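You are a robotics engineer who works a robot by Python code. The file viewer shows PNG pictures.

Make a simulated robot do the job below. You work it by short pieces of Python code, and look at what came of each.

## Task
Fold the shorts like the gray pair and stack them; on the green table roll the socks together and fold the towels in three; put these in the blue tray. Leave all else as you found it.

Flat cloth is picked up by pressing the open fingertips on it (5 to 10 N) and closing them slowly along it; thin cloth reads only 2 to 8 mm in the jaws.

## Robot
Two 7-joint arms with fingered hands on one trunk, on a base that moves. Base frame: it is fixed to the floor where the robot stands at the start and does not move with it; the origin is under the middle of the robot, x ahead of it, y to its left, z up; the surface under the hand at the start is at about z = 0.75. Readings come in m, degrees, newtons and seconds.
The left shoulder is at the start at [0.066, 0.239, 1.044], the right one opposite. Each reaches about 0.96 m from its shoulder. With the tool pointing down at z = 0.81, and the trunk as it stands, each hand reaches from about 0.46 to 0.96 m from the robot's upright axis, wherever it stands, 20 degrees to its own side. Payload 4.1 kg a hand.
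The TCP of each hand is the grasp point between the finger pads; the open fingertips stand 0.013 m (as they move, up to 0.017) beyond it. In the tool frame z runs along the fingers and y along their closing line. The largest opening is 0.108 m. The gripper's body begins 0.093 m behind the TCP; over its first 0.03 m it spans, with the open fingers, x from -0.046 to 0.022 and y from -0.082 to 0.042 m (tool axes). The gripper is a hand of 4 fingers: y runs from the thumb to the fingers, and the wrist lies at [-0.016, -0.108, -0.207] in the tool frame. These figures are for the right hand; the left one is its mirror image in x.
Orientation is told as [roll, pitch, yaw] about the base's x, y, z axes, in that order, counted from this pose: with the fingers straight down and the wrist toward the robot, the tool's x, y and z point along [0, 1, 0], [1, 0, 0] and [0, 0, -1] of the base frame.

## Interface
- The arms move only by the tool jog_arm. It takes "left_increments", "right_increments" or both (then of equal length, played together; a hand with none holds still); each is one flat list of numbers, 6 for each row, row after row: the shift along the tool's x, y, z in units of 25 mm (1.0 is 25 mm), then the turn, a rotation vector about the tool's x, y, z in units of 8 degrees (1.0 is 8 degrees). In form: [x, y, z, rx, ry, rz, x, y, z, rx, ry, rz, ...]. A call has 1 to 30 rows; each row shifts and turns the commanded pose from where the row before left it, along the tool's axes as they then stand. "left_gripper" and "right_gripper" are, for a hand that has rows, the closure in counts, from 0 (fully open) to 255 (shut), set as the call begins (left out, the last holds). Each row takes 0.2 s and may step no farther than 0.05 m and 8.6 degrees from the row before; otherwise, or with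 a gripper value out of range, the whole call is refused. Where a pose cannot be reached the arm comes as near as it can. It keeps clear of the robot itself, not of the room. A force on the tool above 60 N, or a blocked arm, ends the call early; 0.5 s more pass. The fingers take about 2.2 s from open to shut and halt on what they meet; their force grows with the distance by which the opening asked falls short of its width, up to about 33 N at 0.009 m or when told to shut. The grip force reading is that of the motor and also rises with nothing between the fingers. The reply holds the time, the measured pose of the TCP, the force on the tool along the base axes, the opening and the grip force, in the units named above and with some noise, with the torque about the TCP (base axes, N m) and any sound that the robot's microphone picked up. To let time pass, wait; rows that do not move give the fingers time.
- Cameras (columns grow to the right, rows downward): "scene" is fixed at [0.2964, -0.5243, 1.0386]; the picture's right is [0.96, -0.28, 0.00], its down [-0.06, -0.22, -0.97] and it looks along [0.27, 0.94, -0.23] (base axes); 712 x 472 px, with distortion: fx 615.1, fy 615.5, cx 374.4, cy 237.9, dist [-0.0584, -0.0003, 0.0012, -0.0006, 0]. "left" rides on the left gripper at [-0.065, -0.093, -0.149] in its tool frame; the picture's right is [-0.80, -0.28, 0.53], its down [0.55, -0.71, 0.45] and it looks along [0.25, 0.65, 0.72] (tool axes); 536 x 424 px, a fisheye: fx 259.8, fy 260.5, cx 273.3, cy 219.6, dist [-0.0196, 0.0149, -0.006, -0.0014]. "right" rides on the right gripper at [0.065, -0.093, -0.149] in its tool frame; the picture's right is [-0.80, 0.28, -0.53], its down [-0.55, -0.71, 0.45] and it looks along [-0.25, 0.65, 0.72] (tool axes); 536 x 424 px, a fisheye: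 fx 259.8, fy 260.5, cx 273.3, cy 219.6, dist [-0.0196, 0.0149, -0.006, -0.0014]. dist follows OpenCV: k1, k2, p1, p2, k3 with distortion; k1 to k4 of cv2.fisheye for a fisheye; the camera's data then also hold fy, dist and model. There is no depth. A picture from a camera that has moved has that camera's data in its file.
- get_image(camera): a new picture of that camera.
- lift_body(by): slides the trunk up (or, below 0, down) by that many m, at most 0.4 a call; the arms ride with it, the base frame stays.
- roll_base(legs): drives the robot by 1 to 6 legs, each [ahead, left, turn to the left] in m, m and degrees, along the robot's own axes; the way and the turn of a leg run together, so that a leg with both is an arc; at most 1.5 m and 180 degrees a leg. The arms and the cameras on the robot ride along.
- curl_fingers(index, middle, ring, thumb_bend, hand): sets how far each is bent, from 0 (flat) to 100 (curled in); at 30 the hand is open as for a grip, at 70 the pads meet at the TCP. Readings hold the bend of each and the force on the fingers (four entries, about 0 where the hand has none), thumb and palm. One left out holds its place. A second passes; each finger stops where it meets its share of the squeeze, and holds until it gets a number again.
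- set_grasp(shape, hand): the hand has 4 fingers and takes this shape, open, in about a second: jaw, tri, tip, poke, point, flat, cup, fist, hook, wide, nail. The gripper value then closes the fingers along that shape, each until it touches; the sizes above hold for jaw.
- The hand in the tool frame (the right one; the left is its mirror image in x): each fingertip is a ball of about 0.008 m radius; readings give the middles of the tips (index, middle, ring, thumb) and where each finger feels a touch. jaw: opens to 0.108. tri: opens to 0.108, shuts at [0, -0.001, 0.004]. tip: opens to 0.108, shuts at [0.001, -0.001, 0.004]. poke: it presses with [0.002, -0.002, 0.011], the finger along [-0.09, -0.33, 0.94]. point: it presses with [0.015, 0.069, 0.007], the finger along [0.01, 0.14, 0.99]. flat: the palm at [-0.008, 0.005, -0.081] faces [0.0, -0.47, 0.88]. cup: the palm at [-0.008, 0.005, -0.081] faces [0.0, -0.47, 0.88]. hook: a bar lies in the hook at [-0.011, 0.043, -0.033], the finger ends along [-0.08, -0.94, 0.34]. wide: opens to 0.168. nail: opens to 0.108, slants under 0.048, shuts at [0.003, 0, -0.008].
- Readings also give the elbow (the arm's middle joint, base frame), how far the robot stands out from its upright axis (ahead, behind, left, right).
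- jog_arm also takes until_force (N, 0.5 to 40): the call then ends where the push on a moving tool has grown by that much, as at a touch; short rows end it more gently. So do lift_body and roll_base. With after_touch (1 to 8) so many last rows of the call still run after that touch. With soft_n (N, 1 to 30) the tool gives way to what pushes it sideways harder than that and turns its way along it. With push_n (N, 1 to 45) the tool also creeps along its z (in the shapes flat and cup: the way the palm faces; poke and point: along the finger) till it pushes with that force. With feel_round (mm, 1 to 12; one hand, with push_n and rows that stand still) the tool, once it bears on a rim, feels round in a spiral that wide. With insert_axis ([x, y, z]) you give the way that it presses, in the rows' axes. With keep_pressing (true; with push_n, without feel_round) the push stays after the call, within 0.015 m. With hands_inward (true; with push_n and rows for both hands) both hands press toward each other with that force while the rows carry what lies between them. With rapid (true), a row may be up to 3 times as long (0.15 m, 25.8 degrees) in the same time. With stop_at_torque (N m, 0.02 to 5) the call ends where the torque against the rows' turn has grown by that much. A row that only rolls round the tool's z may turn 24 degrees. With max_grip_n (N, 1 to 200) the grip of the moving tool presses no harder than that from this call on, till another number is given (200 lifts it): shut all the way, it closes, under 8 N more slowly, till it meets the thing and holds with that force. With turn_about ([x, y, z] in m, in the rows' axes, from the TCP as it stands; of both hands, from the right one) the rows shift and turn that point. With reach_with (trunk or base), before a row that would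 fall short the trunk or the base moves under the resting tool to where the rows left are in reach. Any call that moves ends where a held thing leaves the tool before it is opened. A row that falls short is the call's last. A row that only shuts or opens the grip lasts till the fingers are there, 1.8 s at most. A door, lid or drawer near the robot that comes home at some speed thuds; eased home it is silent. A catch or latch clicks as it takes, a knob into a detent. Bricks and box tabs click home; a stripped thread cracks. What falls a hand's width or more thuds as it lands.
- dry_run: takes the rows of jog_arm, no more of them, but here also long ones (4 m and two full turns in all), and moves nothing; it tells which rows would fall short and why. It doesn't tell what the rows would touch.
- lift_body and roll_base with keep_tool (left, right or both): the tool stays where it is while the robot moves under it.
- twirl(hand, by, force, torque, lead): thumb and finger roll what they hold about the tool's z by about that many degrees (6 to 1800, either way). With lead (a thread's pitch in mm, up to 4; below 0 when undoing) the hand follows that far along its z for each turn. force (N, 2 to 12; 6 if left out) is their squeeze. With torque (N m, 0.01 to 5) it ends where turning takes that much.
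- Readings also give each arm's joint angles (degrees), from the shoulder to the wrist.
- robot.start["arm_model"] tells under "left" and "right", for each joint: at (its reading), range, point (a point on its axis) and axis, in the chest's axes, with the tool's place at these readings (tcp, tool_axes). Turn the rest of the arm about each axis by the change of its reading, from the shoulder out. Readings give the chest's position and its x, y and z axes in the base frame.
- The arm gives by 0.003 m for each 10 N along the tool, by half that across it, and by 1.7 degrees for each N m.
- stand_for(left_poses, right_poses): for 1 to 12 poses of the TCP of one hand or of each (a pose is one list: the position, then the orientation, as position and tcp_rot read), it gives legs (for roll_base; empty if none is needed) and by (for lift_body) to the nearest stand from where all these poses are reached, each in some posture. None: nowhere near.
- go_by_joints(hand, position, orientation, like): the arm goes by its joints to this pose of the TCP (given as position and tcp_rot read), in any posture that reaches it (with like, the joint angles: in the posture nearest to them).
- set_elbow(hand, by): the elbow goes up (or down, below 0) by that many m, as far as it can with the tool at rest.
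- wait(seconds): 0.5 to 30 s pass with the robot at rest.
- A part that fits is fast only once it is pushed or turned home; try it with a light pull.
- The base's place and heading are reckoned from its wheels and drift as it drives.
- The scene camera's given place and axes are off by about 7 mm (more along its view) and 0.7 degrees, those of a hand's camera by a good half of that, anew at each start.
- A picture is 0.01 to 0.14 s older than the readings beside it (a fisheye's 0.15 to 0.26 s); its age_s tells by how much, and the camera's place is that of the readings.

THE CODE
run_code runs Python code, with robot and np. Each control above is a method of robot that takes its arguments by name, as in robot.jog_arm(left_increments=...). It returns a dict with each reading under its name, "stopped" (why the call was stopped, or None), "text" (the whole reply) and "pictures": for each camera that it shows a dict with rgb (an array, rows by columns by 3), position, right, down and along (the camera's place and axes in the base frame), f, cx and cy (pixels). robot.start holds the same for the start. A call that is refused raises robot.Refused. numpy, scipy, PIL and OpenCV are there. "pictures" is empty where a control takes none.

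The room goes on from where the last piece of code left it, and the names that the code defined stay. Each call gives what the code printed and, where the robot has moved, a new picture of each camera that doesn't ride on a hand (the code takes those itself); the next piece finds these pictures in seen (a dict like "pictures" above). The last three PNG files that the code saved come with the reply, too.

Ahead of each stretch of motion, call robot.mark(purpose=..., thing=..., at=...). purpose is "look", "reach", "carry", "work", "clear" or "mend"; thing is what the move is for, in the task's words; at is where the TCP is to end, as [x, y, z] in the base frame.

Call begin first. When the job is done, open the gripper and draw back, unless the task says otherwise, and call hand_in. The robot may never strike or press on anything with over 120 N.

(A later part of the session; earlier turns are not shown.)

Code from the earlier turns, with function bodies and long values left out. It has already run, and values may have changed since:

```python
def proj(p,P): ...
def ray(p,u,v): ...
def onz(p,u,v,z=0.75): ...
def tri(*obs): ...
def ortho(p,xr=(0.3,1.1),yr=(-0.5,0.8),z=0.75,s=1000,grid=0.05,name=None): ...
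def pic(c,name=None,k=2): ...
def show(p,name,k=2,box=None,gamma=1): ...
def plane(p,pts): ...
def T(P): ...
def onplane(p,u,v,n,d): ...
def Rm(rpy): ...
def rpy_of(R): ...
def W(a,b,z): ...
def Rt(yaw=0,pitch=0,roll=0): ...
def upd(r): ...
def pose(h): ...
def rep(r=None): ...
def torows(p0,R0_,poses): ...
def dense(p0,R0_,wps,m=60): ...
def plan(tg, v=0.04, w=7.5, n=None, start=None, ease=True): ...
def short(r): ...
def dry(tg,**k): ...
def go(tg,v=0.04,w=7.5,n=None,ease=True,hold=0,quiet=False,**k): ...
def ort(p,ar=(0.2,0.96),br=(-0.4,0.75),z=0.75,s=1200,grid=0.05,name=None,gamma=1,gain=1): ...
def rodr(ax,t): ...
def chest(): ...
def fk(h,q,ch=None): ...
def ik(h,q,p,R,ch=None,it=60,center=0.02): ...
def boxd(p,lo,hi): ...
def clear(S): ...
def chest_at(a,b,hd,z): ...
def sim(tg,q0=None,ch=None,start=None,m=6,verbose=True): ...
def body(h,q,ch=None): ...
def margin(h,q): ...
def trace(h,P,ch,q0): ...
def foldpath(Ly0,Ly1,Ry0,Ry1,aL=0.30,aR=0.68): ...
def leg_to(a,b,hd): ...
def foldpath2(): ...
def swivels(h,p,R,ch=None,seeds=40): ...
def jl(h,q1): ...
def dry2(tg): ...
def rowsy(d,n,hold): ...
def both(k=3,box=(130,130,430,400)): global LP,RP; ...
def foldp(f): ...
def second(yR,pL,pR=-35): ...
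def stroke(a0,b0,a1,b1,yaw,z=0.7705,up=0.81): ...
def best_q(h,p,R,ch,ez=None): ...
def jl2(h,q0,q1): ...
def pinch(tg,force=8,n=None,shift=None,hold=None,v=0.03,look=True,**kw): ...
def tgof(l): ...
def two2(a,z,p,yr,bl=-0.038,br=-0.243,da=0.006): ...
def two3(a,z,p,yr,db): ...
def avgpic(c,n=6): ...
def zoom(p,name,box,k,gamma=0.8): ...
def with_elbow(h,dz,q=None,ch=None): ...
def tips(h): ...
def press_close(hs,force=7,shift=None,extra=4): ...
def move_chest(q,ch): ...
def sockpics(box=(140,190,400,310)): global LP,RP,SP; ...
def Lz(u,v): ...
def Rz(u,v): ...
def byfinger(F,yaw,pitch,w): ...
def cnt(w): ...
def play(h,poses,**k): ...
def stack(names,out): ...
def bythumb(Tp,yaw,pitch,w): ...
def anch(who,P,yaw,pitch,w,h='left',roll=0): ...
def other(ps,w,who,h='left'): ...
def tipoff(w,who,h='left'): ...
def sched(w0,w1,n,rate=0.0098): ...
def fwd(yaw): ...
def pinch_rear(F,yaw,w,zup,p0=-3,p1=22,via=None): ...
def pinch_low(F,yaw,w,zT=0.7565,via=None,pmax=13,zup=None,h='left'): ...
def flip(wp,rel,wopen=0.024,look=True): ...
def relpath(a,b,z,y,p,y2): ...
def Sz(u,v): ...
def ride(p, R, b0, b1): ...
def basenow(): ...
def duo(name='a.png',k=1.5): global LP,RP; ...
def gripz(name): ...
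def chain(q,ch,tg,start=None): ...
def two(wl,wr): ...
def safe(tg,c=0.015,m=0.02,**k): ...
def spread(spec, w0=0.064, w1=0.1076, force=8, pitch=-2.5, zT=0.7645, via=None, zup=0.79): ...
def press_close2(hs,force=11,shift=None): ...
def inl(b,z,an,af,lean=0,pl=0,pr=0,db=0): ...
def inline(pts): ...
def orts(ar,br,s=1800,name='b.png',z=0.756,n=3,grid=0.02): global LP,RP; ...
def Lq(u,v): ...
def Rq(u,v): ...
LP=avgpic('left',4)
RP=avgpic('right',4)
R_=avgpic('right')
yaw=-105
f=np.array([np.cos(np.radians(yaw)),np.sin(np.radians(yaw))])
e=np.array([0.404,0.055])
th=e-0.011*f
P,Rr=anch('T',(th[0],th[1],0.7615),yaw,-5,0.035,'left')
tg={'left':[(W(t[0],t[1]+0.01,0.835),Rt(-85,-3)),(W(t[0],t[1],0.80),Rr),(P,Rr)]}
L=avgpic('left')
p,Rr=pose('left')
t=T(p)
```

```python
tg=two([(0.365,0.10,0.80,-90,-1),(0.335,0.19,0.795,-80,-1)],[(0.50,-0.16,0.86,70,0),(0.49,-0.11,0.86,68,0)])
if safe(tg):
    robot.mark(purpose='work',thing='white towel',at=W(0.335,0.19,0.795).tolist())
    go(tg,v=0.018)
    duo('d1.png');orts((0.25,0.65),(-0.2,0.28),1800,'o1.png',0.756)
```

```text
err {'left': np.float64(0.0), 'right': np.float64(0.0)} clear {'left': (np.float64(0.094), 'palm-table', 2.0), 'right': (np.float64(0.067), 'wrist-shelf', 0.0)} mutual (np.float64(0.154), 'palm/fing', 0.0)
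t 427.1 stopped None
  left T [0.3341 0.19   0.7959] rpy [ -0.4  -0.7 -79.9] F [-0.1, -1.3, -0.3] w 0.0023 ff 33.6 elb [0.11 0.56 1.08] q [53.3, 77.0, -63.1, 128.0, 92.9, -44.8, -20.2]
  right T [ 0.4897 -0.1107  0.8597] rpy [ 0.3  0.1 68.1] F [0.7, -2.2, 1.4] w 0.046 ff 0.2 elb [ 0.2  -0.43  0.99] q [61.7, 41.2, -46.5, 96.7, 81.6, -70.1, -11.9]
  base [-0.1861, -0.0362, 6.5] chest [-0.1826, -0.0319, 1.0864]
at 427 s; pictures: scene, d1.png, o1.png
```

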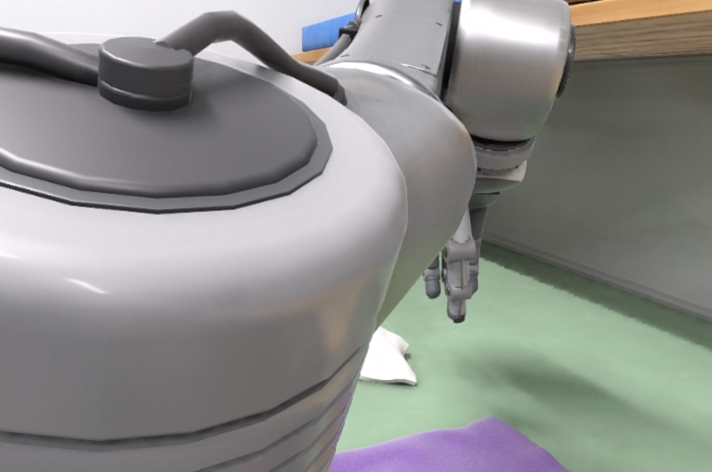

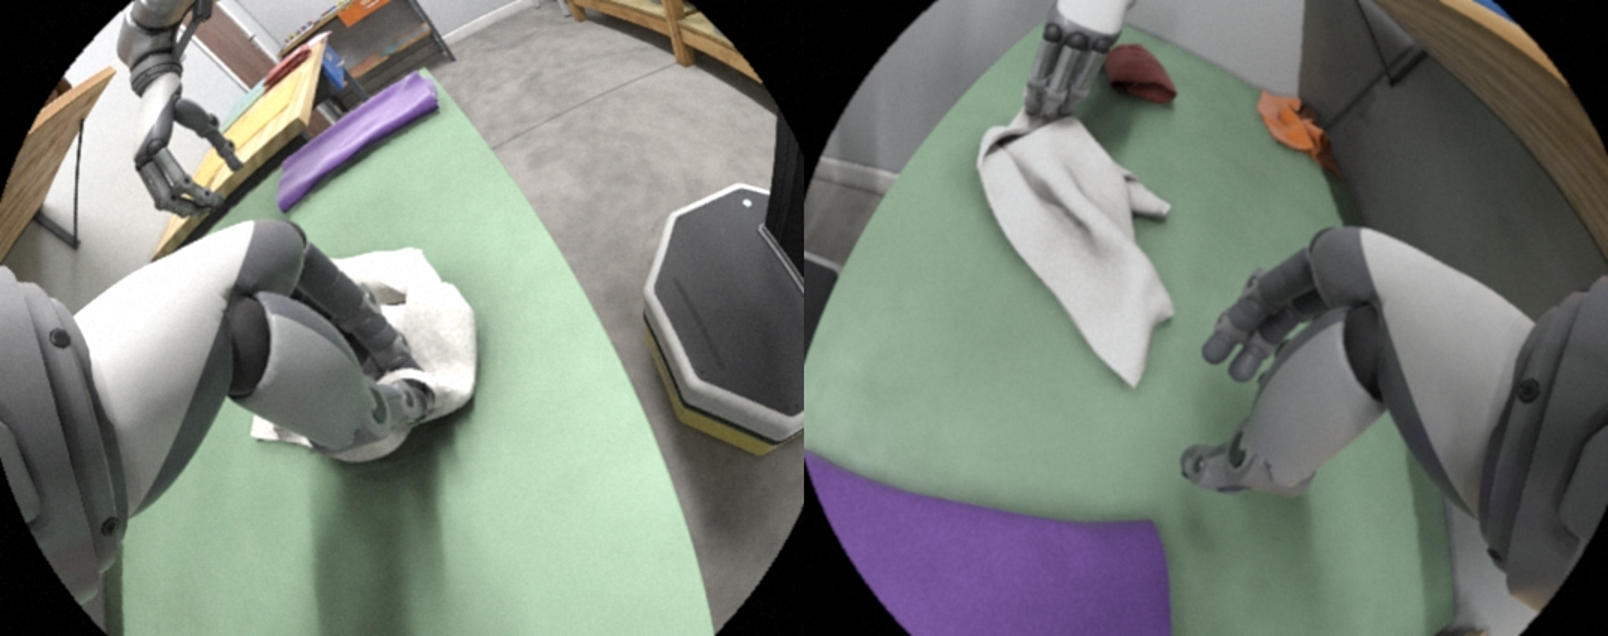

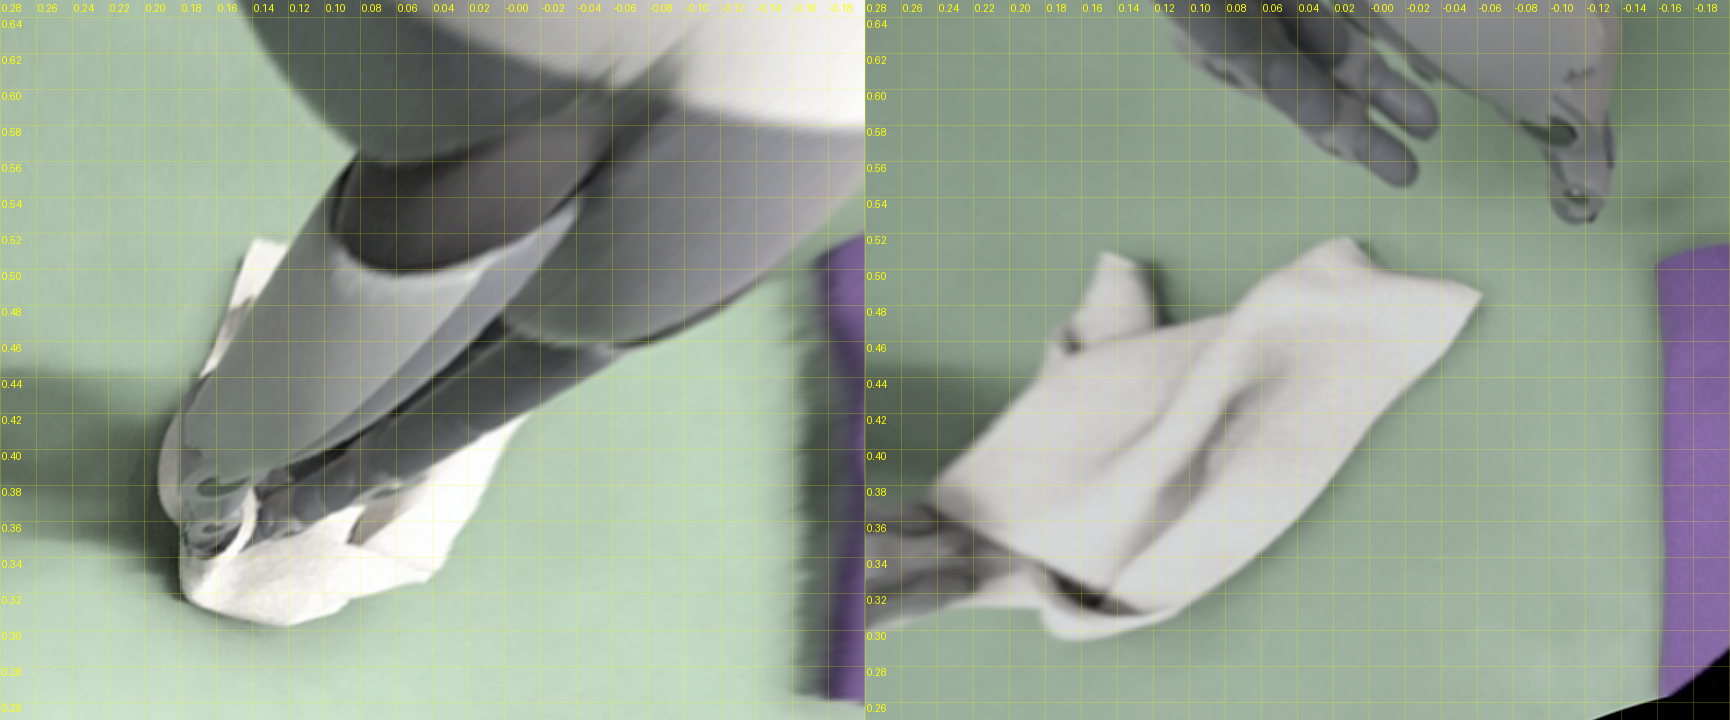

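```python
R_=avgpic('right');S=avgpic('scene')
zoom(R_,'z2.png',(160,150,280,270),8,2.0)
zoom(S,'z3.png',(340,310,440,400),9,2.0)
ort(R_,(0.38,0.56),(-0.1,0.1),0.756,4500,0.02,'o2.png',2.5)
```

```text
at 427 s; pictures: z2.png, z3.png, o2.png
```

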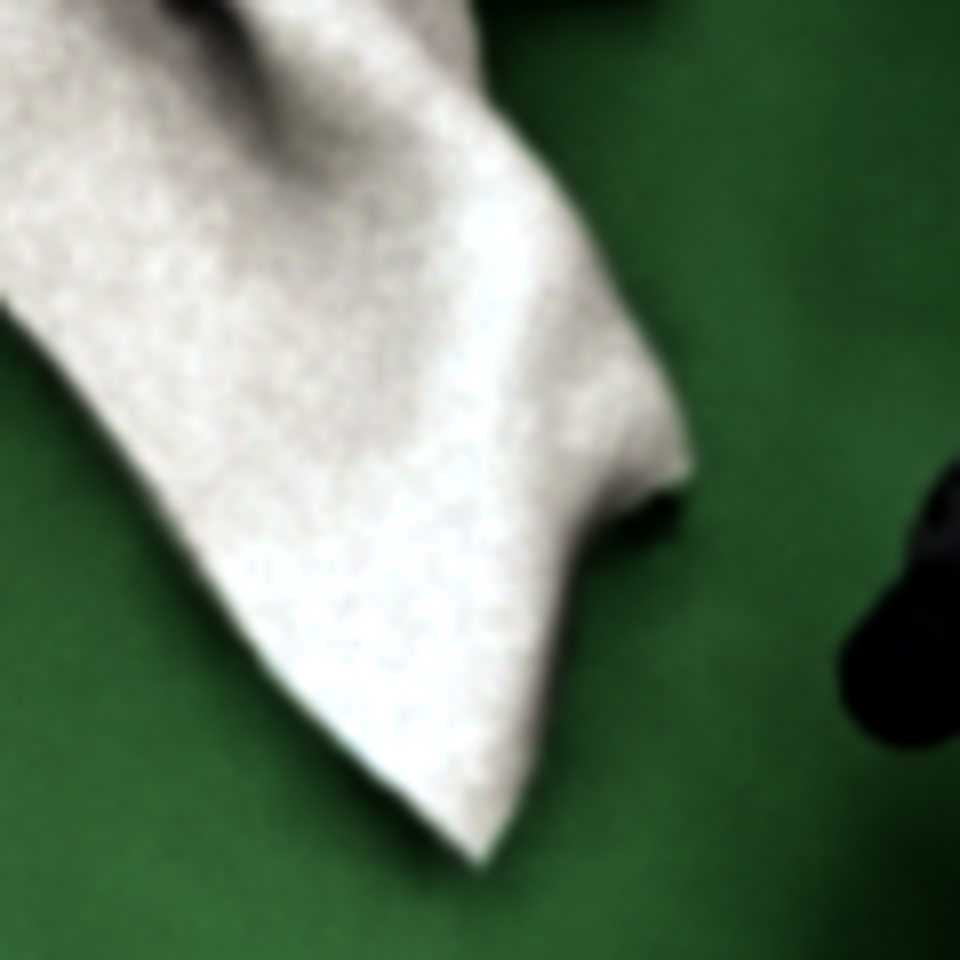

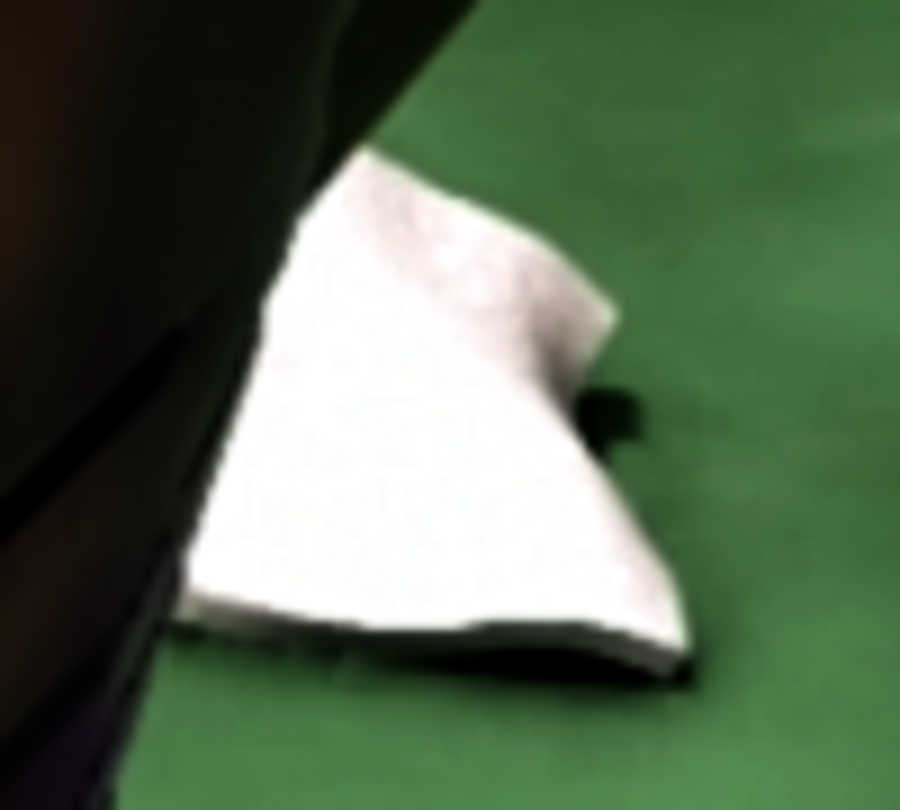

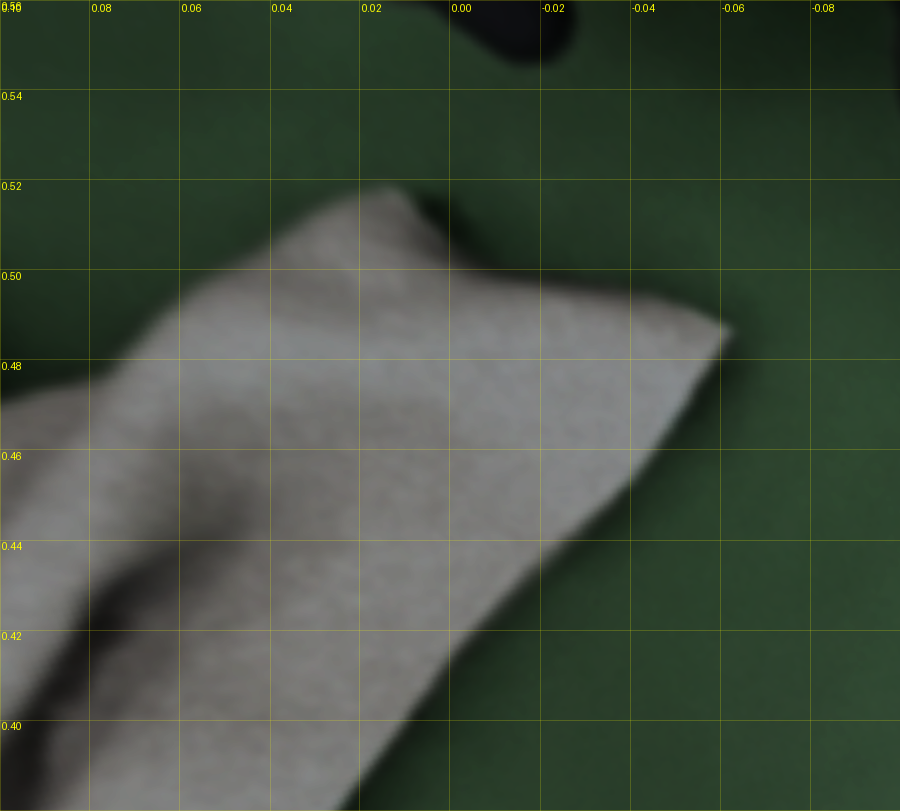

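```python
X,e=tri((R_,160+482/8,150+868/8),(S,340+688/9,310+655/9));print(np.round(T(X),4),e)
for yaw in [110,125,138]:
    tg={'right':[(W(0.475,-0.06,0.83),Rt((68+yaw)/2+10,0)),(W(0.463,-0.03,0.795),Rt(yaw,-0.8)),(W(0.463,-0.03,0.765),Rt(yaw,-0.8))]}
    sim(tg,verbose=2)
```

```text
[ 0.4912 -0.062   0.7516] [array([1.5, 0.9]), array([-2. ,  0.3])]
0 {'right': ([62, 41, -47, 97, 82, -70, -12], [0.21, -0.43, 0.99])}
1 {'right': ([67, 32, -50, 82, 97, -77, -46], [0.24, -0.37, 1.0])}
2 {'right': ([68, 27, -53, 76, 101, -79, -58], [0.24, -0.34, 0.99])}
3 {'right': ([66, 26, -55, 74, 100, -77, -61], [0.24, -0.34, 0.98])}
err {'right': np.float64(0.0)} clear {'right': (np.float64(0.052), 'wrist-shelf', 1.0)} mutual (np.float64(0.12), 'fing/fing', 2.2)
0 {'right': ([62, 41, -47, 97, 82, -70, -12], [0.21, -0.43, 0.99])}
1 {'right': ([69, 31, -50, 78, 101, -82, -55], [0.24, -0.36, 1.0])}
2 {'right': ([72, 23, -54, 66, 106, -88, -75], [0.26, -0.31, 1.01])}
3 {'right': ([71, 22, -57, 64, 106, -86, -78], [0.25, -0.3, 1.0])}
err {'right': np.float64(0.0)} clear {'right': (np.float64(0.041), 'wrist-shelf', 1.0)} mutual (np.float64(0.115), 'fing/fing', 2.0)
0 {'right': ([62, 41, -47, 97, 82, -70, -12], [0.21, -0.43, 0.99])}
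1 {'right': ([70, 29, -50, 74, 103, -85, -62], [0.25, -0.35, 1.01])}
2 {'right': ([75, 19, -56, 57, 108, -96, -89], [0.26, -0.27, 1.02])}
3 {'right': ([75, 18, -60, 55, 109, -93, -92], [0.26, -0.27, 1.01])}
err {'right': np.float64(0.0)} clear {'right': (np.float64(0.033), 'wrist-shelf', 1.0)} mutual (np.float64(0.114), 'fing/fing', 2.0)
at 427 s; pictures: none, as the robot has not moved
```

```python
P,Rr=anch('T',(0.481,-0.0465,0.7625),128,-0.8,0.045,'right');t=T(P);print(t)
tg={'right':[(W(0.472,-0.055,0.825),Rt(105,0)),(W(t[0],t[1],0.792),Rr),(P,Rr)]}
d=robot.dry_run(**plan(tg,v=0.025));print(d['text'][:300])
if safe(tg):
    robot.mark(purpose='reach',thing='white towel',at=P.tolist())
    go(tg,v=0.025,right_gripper=cnt(0.045))
    print(np.round(tips('right'),4))
    duo('d1.png');gripz('g1.png')
```

```text
[ 0.4602493  -0.02375041  0.76592901]
every row is in reach
right fingertips at the last pose, as now bent (base frame): [[0.43, 0.065, 0.762], [0.443, 0.078, 0.762], [0.455, 0.092, 0.766], [0.483, 0.031, 0.762]]
err {'right': np.float64(0.0)} clear {'right': (np.float64(0.048), 'wrist-shelf', 1.2)} mutual (np.float64(0.108), 'fing/fing', 2.0)
t 429.8 stopped None
  left T [0.3338 0.1903 0.7961] rpy [ -0.4  -0.7 -79.9] F [0.3, -1.2, -0.7] w 0.0023 ff 32.3 elb [0.11 0.56 1.08] q [53.2, 77.0, -63.1, 128.1, 92.8, -44.7, -20.1]
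  right T [ 0.4603 -0.0236  0.7663] rpy [-1.000e-01 -7.000e-01  1.278e+02] F [-0.5, -2.4, 3.8] w 0.046 ff 0.1 elb [ 0.25 -0.29  0.98] q [68.6, 20.2, -51.6, 64.7, 101.2, -90.3, -78.1]
  base [-0.1861, -0.0362, 6.5] chest [-0.1829, -0.0313, 1.0869]
[[ 0.4356 -0.0057  0.7628]
 [ 0.45    0.006   0.7627]
 [ 0.4636  0.0179  0.767 ]
 [ 0.4817 -0.0462  0.7626]]
at 430 s; pictures: scene, d1.png, g1.png
```

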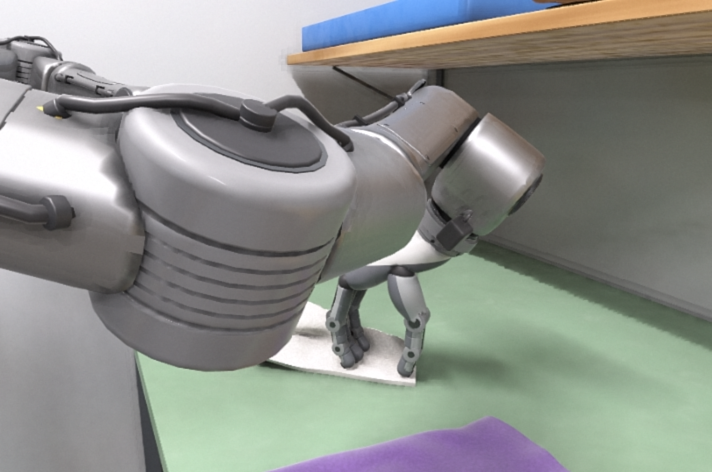

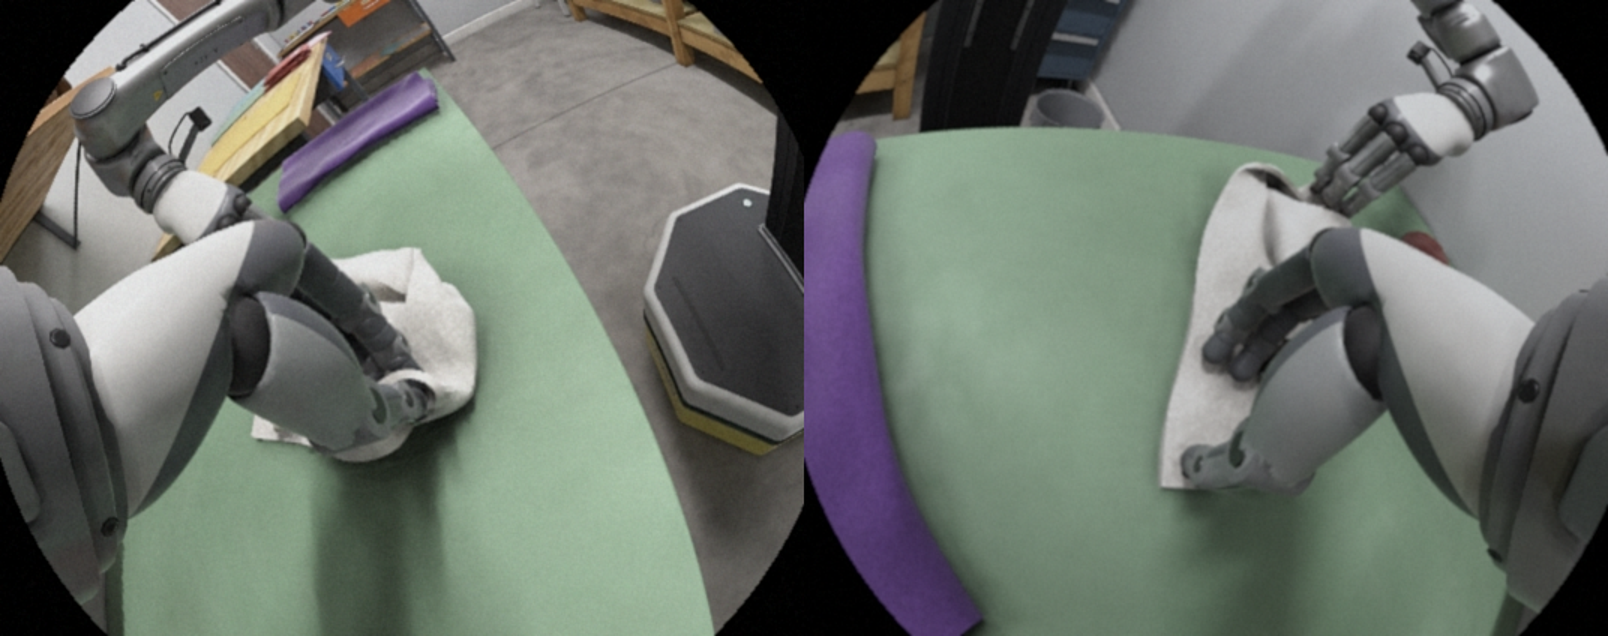

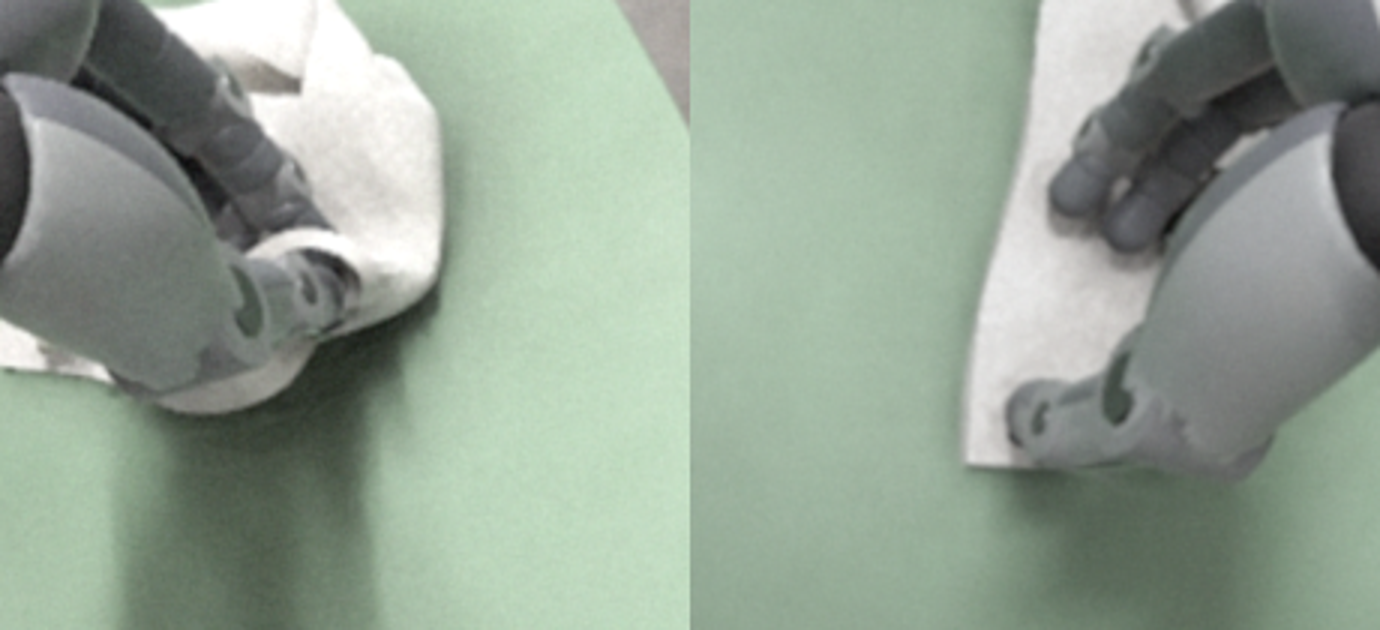

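```python
press_close2(['right'],11)
tg=two([(0.335,0.19,0.805,-82,-1),(0.35,0.195,0.84,-90,-1)],[(0.46,-0.024,0.79,127,-0.8),(0.435,-0.045,0.84,110,-0.8)])
if safe(tg):
    robot.mark(purpose='work',thing='white towel',at=W(0.435,-0.045,0.84).tolist())
    go(tg,v=0.018)
    duo('d1.png');gripz('g1.png')
```

```text
pressed {'right': ([0.7618, 0.7616, 0.766, 0.7615], [-0.8, -3.6, 10.1])} None
closed {'right': ([[0.4514, -0.0265, 0.7602], [0.4676, -0.0145, 0.7615], [0.482, -0.0056, 0.7646], [0.4681, -0.033, 0.7632]], [0.3, -1.3, 11.8], 0.0)}
err {'left': np.float64(0.0), 'right': np.float64(0.0)} clear {'left': (np.float64(0.098), 'palm-table', 0.0), 'right': (np.float64(0.056), 'wrist-shelf', 1.3)} mutual (np.float64(0.108), 'fing/fing', 1.0)
t 435.7 stopped None
  left T [0.35   0.1951 0.8396] rpy [  0.3  -1.3 -89.8] F [1.0, -1.1, -0.2] w 0.002 ff 32.4 elb [0.12 0.55 1.1 ] q [58.8, 76.8, -59.5, 122.5, 108.9, -53.0, -36.6]
  right T [ 0.4342 -0.0449  0.8354] rpy [  0.   -0.6 110.3] F [-0.7, -2.5, -0.3] w 0.0 ff 32.8 elb [ 0.23 -0.37  0.99] q [65.2, 31.7, -47.3, 88.2, 99.6, -83.2, -50.6]
  base [-0.1861, -0.0362, 6.5] chest [-0.1826, -0.0314, 1.0861]
at 436 s; pictures: scene, d1.png, g1.png
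```

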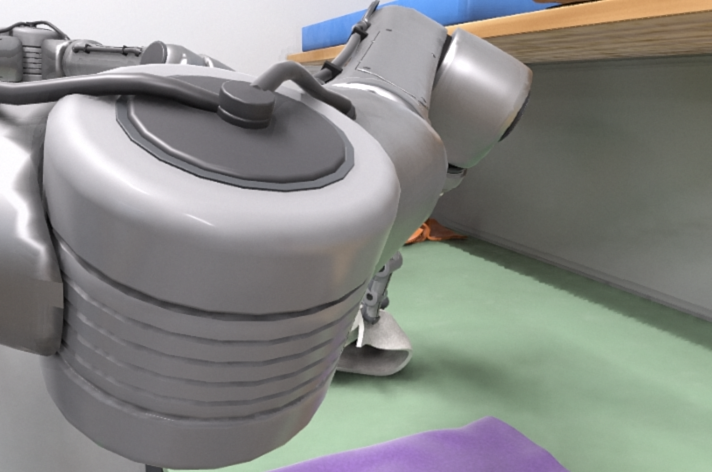

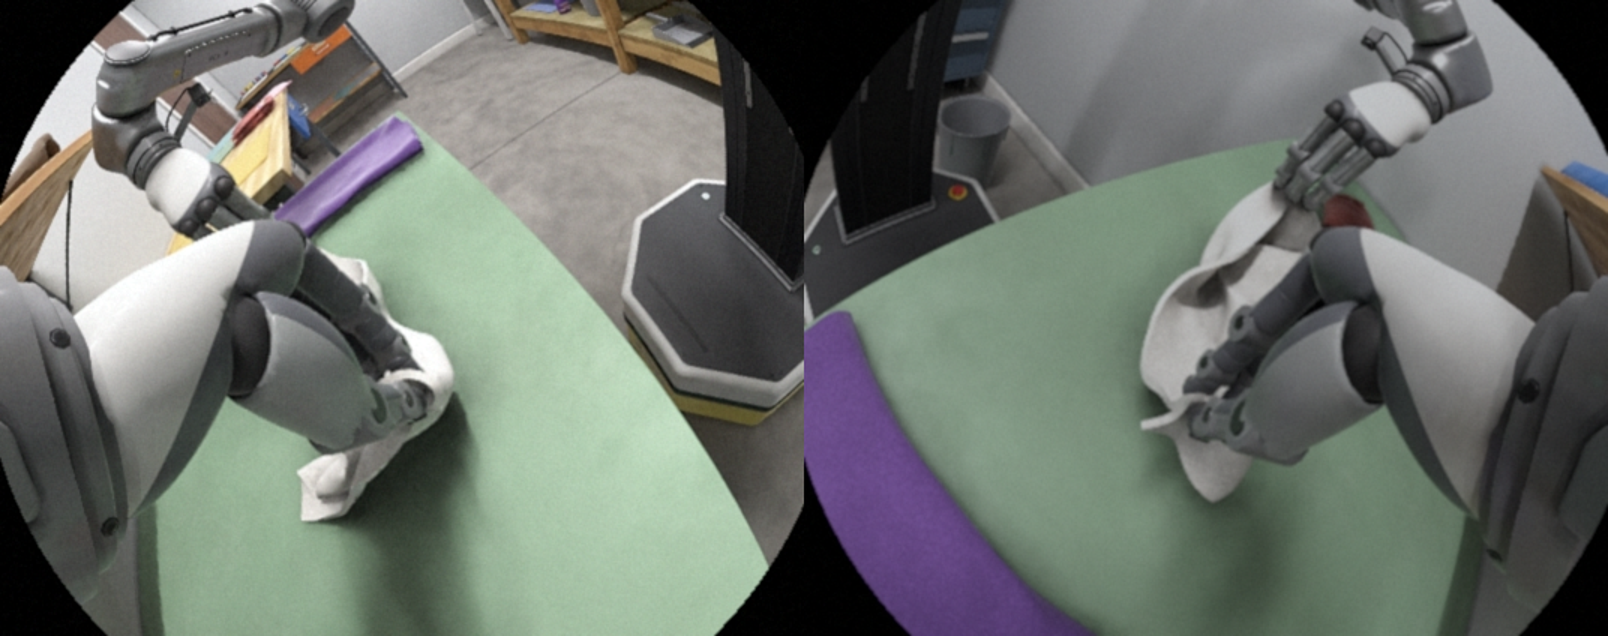

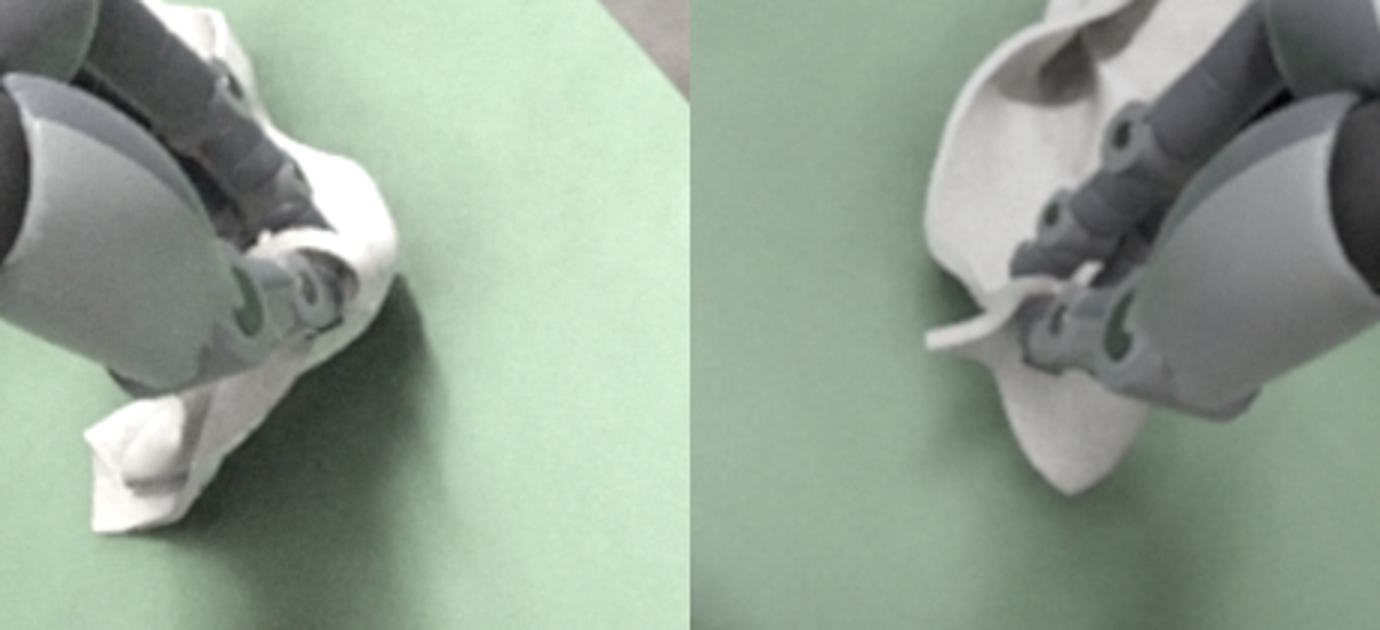

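```python
def side(pts):
    # (a,z,bl,br,lean)
    return {'left':[(W(a,bl,z),Rt(-90,0,ln)) for a,z,bl,br,ln in pts],'right':[(W(a,br,z),Rt(90,0,-ln)) for a,z,bl,br,ln in pts]}
tg=side([(0.43,0.92,0.205,-0.06,8),(0.48,1.0,0.215,-0.065,16),(0.51,1.045,0.22,-0.07,22)])
if safe(tg,verbose=2):
    robot.mark(purpose='work',thing='white towel',at=W(0.51,-0.07,1.045).tolist())
    go(tg,v=0.025)
    duo('d1.png')
```

```text
0 {'left': ([59, 77, -59, 122, 109, -53, -37], [0.12, 0.55, 1.09]), 'right': ([66, 32, -48, 88, 100, -83, -51], [0.23, -0.37, 0.99])}
1 {'left': ([65, 73, -54, 111, 111, -62, -41], [0.15, 0.53, 1.11]), 'right': ([68, 43, -48, 107, 90, -72, -23], [0.22, -0.43, 1.03])}
2 {'left': ([71, 72, -49, 104, 110, -67, -45], [0.16, 0.52, 1.13]), 'right': ([76, 43, -47, 100, 91, -72, -28], [0.23, -0.42, 1.08])}
3 {'left': ([73, 70, -46, 100, 108, -68, -48], [0.17, 0.51, 1.14]), 'right': ([81, 44, -48, 96, 91, -70, -32], [0.23, -0.41, 1.11])}
err {'left': np.float64(0.0), 'right': np.float64(0.0)} clear {'left': (np.float64(0.068), 'fing-shelf', 3.0), 'right': (np.float64(0.068), 'fing-shelf', 3.0)} mutual (np.float64(0.114), 'fing/fing', 0.2)
t 438.7 stopped None
  left T [0.5099 0.2188 1.0456] rpy [ 21.8   0.3 -90.2] F [1.0, -1.8, -0.7] w 0.002 ff 32.9 elb [0.17 0.51 1.16] q [76.3, 71.7, -50.1, 100.5, 109.4, -66.3, -47.7]
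  right T [ 0.5101 -0.0706  1.0452] rpy [-21.9   0.1  89.9] F [-0.5, -2.4, -0.2] w 0.0 ff 32.5 elb [ 0.24 -0.41  1.09] q [77.2, 41.1, -41.3, 97.1, 86.8, -75.9, -31.4]
  base [-0.1861, -0.0362, 6.5] chest [-0.1821, -0.0316, 1.0869]
at 439 s; pictures: scene, d1.png
```

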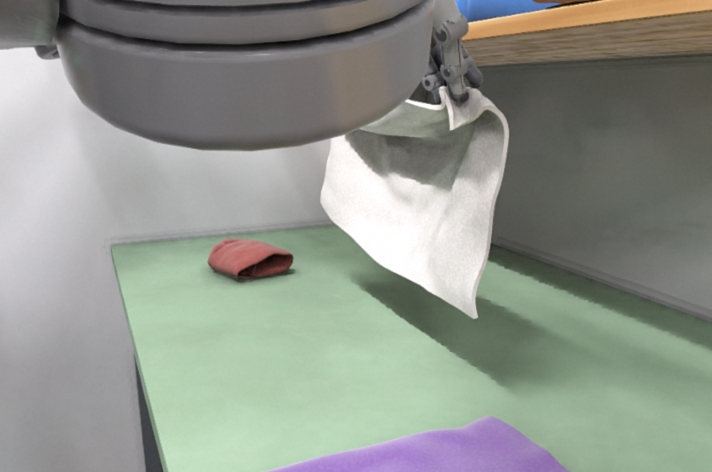

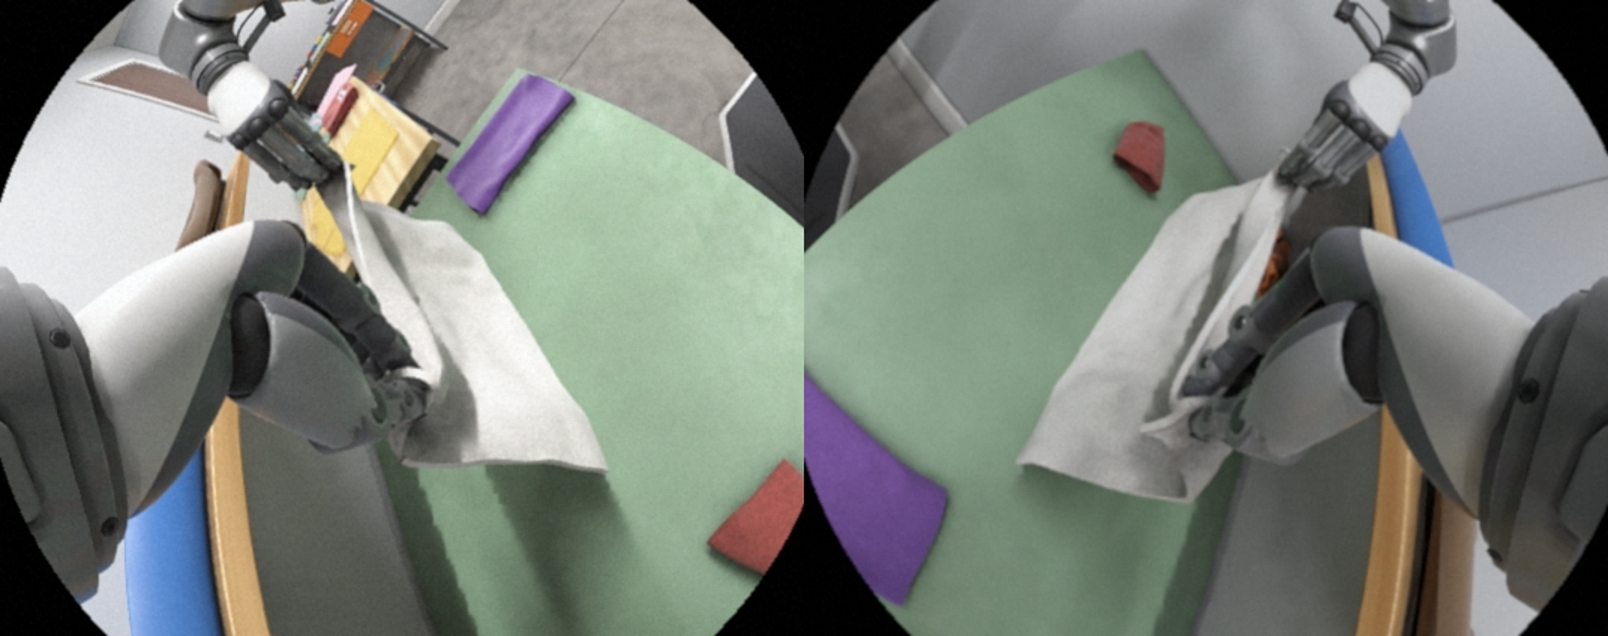

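```python
S=pic('scene')
for nm,obs in [('FR',[(S,477,318),(RP,(1019-804)/1.5,463/1.5),(LP,449/1.5,224/1.5)]),('FL',[(S,321,203),(RP,(1192-804)/1.5,197/1.5),(LP,607/1.5,471/1.5)]),('bulgeR',[(S,507,128),(RP,(1188-804)/1.5,500/1.5)])]:
    X,e=tri(*obs);print(nm,np.round(T(X),4),e)
zoom(S,'z3.png',(300,60,530,330),4,1.2)
```

```text
FR [ 0.5261 -0.1113  0.8398] [array([-3.1, -6.6]), array([-1.6,  5.3]), array([2.6, 1.6])]
FL [0.5096 0.2679 0.8864] [array([-3.9, -1.8]), array([-1.3,  2.2]), array([-2.1,  1.8])]
bulgeR [ 0.559  -0.1024  1.0075] [array([-2.2,  1.3]), array([1.6, 1.8])]
at 442 s; pictures: z3.png
```

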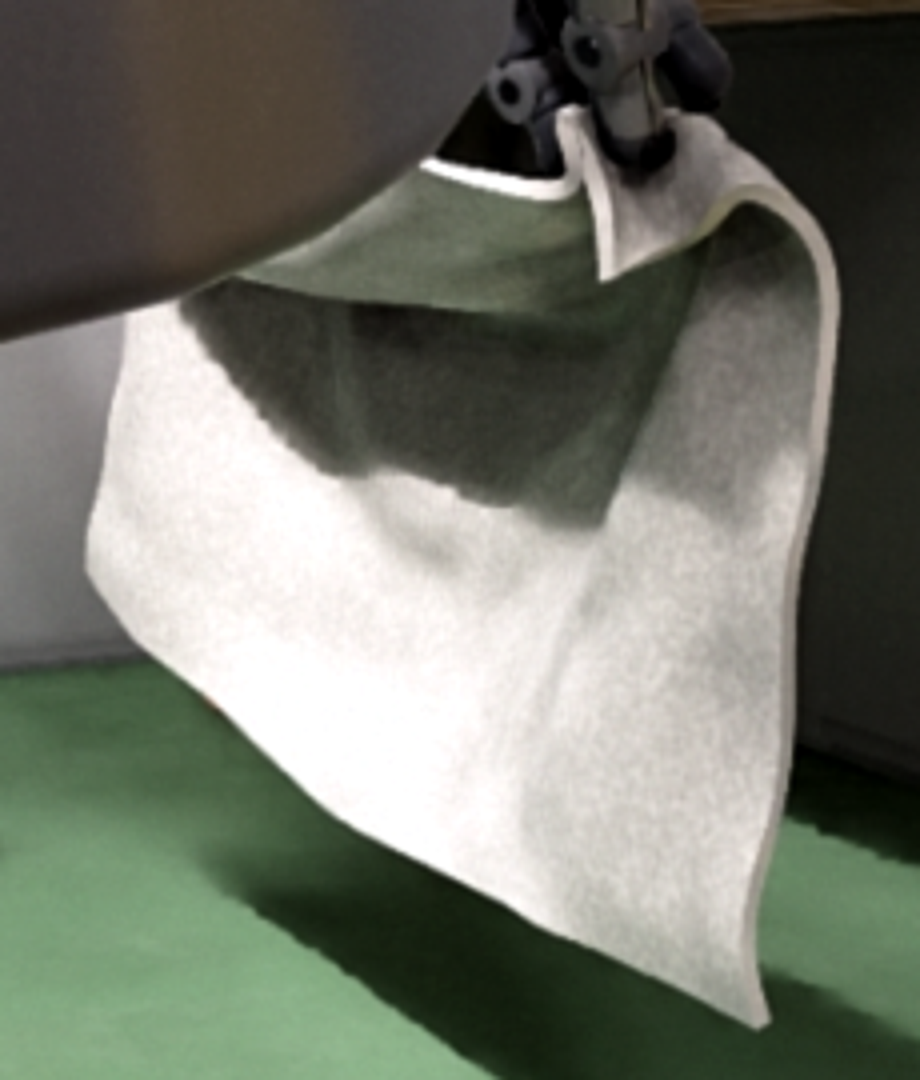

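```python
def side2(pts):
    # (a,zl,zr,bl,br,lean)
    return {'left':[(W(a,bl,zl),Rt(-90,0,ln)) for a,zl,zr,bl,br,ln in pts],'right':[(W(a,br,zr),Rt(90,0,-ln)) for a,zl,zr,bl,br,ln in pts]}
lay=side2([(0.56,0.985,1.01,0.24,-0.06,27),(0.565,0.95,0.985,0.245,-0.055,27),(0.51,0.915,0.945,0.245,-0.055,22),(0.44,0.865,0.885,0.245,-0.055,15),(0.36,0.81,0.82,0.245,-0.055,6),(0.31,0.783,0.783,0.245,-0.055,1),(0.29,0.776,0.774,0.245,-0.055,0)])
q,_,_,_=sim(lay,verbose=2)
def inlineM(pts):
    # mirrored: right near, left far ; (b,z,an,af,lean)
    return {'left':[(W(af,b,z),Rt(-90,0,ln)) for b,z,an,af,ln in pts],'right':[(W(an,b,z),Rt(90,0,-ln)) for b,z,an,af,ln in pts]}
tg=inlineM([(-0.055,0.766,0.29,0.5,0),(-0.02,0.9,0.29,0.5,3),(-0.05,1.145,0.29,0.5,10),(-0.15,1.12,0.29,0.5,10),(0.0,0.95,0.29,0.5,3),(0.11,0.84,0.29,0.5,0),(0.04,0.772,0.29,0.5,0)])
sim(tg,q0=q,verbose=2)
tg=inlineM([(-0.055,0.766,0.29,0.5,0),(0.05,0.9,0.29,0.5,3),(0.25,1.145,0.29,0.5,10),(0.31,1.12,0.29,0.5,10),(0.15,0.95,0.29,0.5,3),(0.04,0.84,0.29,0.5,0),(0.11,0.772,0.29,0.5,0)])
sim(tg,q0=q,verbose=2);
```

```text
0 {'left': ([76, 72, -50, 101, 109, -66, -48], [0.17, 0.51, 1.15]), 'right': ([77, 41, -42, 97, 87, -75, -31], [0.24, -0.41, 1.09])}
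1 {'left': ([69, 68, -49, 94, 104, -60, -57], [0.18, 0.5, 1.11]), 'right': ([77, 38, -47, 89, 82, -68, -39], [0.25, -0.39, 1.08])}
2 {'left': ([65, 66, -48, 93, 102, -59, -59], [0.18, 0.5, 1.09]), 'right': ([76, 37, -49, 89, 82, -65, -39], [0.25, -0.39, 1.07])}
3 {'left': ([59, 70, -47, 103, 102, -58, -54], [0.15, 0.53, 1.08]), 'right': ([72, 41, -51, 99, 81, -65, -31], [0.23, -0.41, 1.05])}
4 {'left': ([52, 74, -47, 113, 102, -56, -49], [0.12, 0.55, 1.07]), 'right': ([66, 44, -54, 110, 80, -64, -23], [0.21, -0.44, 1.02])}
5 {'left': ([45, 78, -48, 121, 103, -55, -44], [0.09, 0.57, 1.06]), 'right': ([59, 46, -57, 119, 79, -62, -16], [0.19, -0.46, 0.99])}
6 {'left': ([40, 80, -49, 126, 103, -54, -42], [0.07, 0.58, 1.06]), 'right': ([55, 46, -60, 124, 78, -61, -12], [0.17, -0.47, 0.97])}
7 {'left': ([37, 81, -48, 128, 102, -53, -41], [0.06, 0.58, 1.06]), 'right': ([54, 47, -62, 126, 76, -60, -10], [0.16, -0.48, 0.96])}
err {'left': np.float64(0.0), 'right': np.float64(0.0)} clear {'left': (np.float64(0.038), 'palm-shelf', 1.0), 'right': (np.float64(0.031), 'palm-shelf', 1.0)} mutual (np.float64(0.15), 'fing/fing', 0.0)
0 {'left': ([37, 80, -48, 128, 102, -53, -41], [0.06, 0.58, 1.06]), 'right': ([54, 47, -62, 126, 76, -60, -10], [0.16, -0.48, 0.96])}
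1 {'left': ([66, 29, -59, 78, 90, -62, -34], [0.27, 0.3, 0.98]), 'right': ([53, 47, -63, 126, 75, -59, -10], [0.16, -0.48, 0.96])}
2 {'left': ([73, 38, -54, 88, 94, -69, -28], [0.28, 0.34, 1.05]), 'right': ([67, 47, -56, 130, 83, -65, 1], [0.21, -0.45, 1.04])}
3 {'left': ([96, 37, -48, 79, 102, -81, -24], [0.28, 0.29, 1.2]), 'right': ([91, 55, -40, 123, 110, -76, -1], [0.2, -0.46, 1.2])}
4 {'left': ([99, 26, -53, 71, 98, -76, -22], [0.29, 0.21, 1.2]), 'right': ([81, 68, -35, 126, 118, -76, -13], [0.13, -0.53, 1.18])}
5 {'left': ([78, 42, -54, 89, 100, -71, -28], [0.28, 0.35, 1.09]), 'right': ([76, 46, -57, 129, 89, -64, 4], [0.22, -0.44, 1.09])}
6 {'left': ([65, 49, -53, 88, 102, -70, -41], [0.24, 0.42, 1.03]), 'right': ([72, 28, -69, 117, 73, -59, 8], [0.25, -0.34, 1.01])}
7 {'left': ([63, 39, -57, 84, 95, -64, -39], [0.25, 0.37, 0.99]), 'right': ([64, 36, -72, 121, 70, -55, 2], [0.22, -0.4, 0.98])}
err {'left': np.float64(0.0), 'right': np.float64(0.0)} clear {'left': (np.float64(0.03), 'wrist-shelf', 5.3), 'right': (np.float64(0.065), 'palm-table', 1.0)} mutual (np.float64(0.071), 'fing/fing', 0.5)
0 {'left': ([37, 80, -48, 128, 102, -53, -41], [0.06, 0.58, 1.06]), 'right': ([54, 47, -62, 126, 76, -60, -10], [0.16, -0.48, 0.96])}
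1 {'left': ([66, 29, -59, 78, 90, -62, -34], [0.27, 0.3, 0.98]), 'right': ([53, 47, -63, 126, 75, -59, -10], [0.16, -0.48, 0.96])}
2 {'left': ([70, 45, -51, 91, 98, -71, -33], [0.26, 0.39, 1.05]), 'right': ([71, 36, -59, 126, 78, -67, 7], [0.24, -0.39, 1.03])}
3 {'left': ([84, 65, -40, 80, 116, -93, -46], [0.2, 0.47, 1.18]), 'right': ([107, 14, -52, 94, 90, -73, 10], [0.25, -0.18, 1.22])}
4 {'left': ([81, 69, -42, 77, 119, -93, -54], [0.18, 0.49, 1.18]), 'right': ([110, 7, -57, 85, 89, -68, 9], [0.24, -0.13, 1.23])}
5 {'left': ([72, 57, -50, 91, 110, -75, -41], [0.23, 0.45, 1.1]), 'right': ([87, 27, -66, 115, 81, -61, 14], [0.27, -0.3, 1.11])}
6 {'left': ([69, 43, -57, 87, 100, -66, -36], [0.26, 0.38, 1.03]), 'right': ([72, 40, -71, 124, 77, -55, 5], [0.23, -0.4, 1.04])}
7 {'left': ([61, 46, -56, 86, 100, -65, -45], [0.23, 0.41, 1.0]), 'right': ([69, 27, -76, 114, 67, -53, 7], [0.24, -0.34, 0.98])}
err {'left': np.float64(0.0), 'right': np.float64(0.0)} clear {'left': (np.float64(0.03), 'wrist-shelf', 5.3), 'right': (np.float64(0.065), 'palm-table', 1.0)} mutual (np.float64(0.044), 'fore/palm', 4.0)
at 442 s; pictures: none, as the robot has not moved
```

```python
robot.mark(purpose='work',thing='white towel',at=W(0.29,-0.055,0.774).tolist())
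go(lay,v=0.022)
duo('d1.png');orts((0.22,0.62),(-0.2,0.32),1700,'o1.png',0.756)
```

```text
t 447.1 stopped None
  left T [0.2913 0.2439 0.7751] rpy [  0.5  -0.2 -89.9] F [1.5, -1.4, 0.3] w 0.0016 ff 33.0 elb [0.07 0.58 1.09] q [47.2, 83.8, -60.8, 129.2, 104.1, -45.9, -42.1]
  right T [ 0.2902 -0.0537  0.7733] rpy [-0.3 -0.2 90. ] F [1.2, -1.5, 1.3] w 0.0 ff 32.7 elb [ 0.15 -0.46  0.92] q [47.2, 43.2, -53.4, 126.4, 73.8, -67.8, -12.0]
  base [-0.1861, -0.0362, 6.5] chest [-0.1835, -0.0318, 1.0866]
at 447 s; pictures: scene, d1.png, o1.png
```

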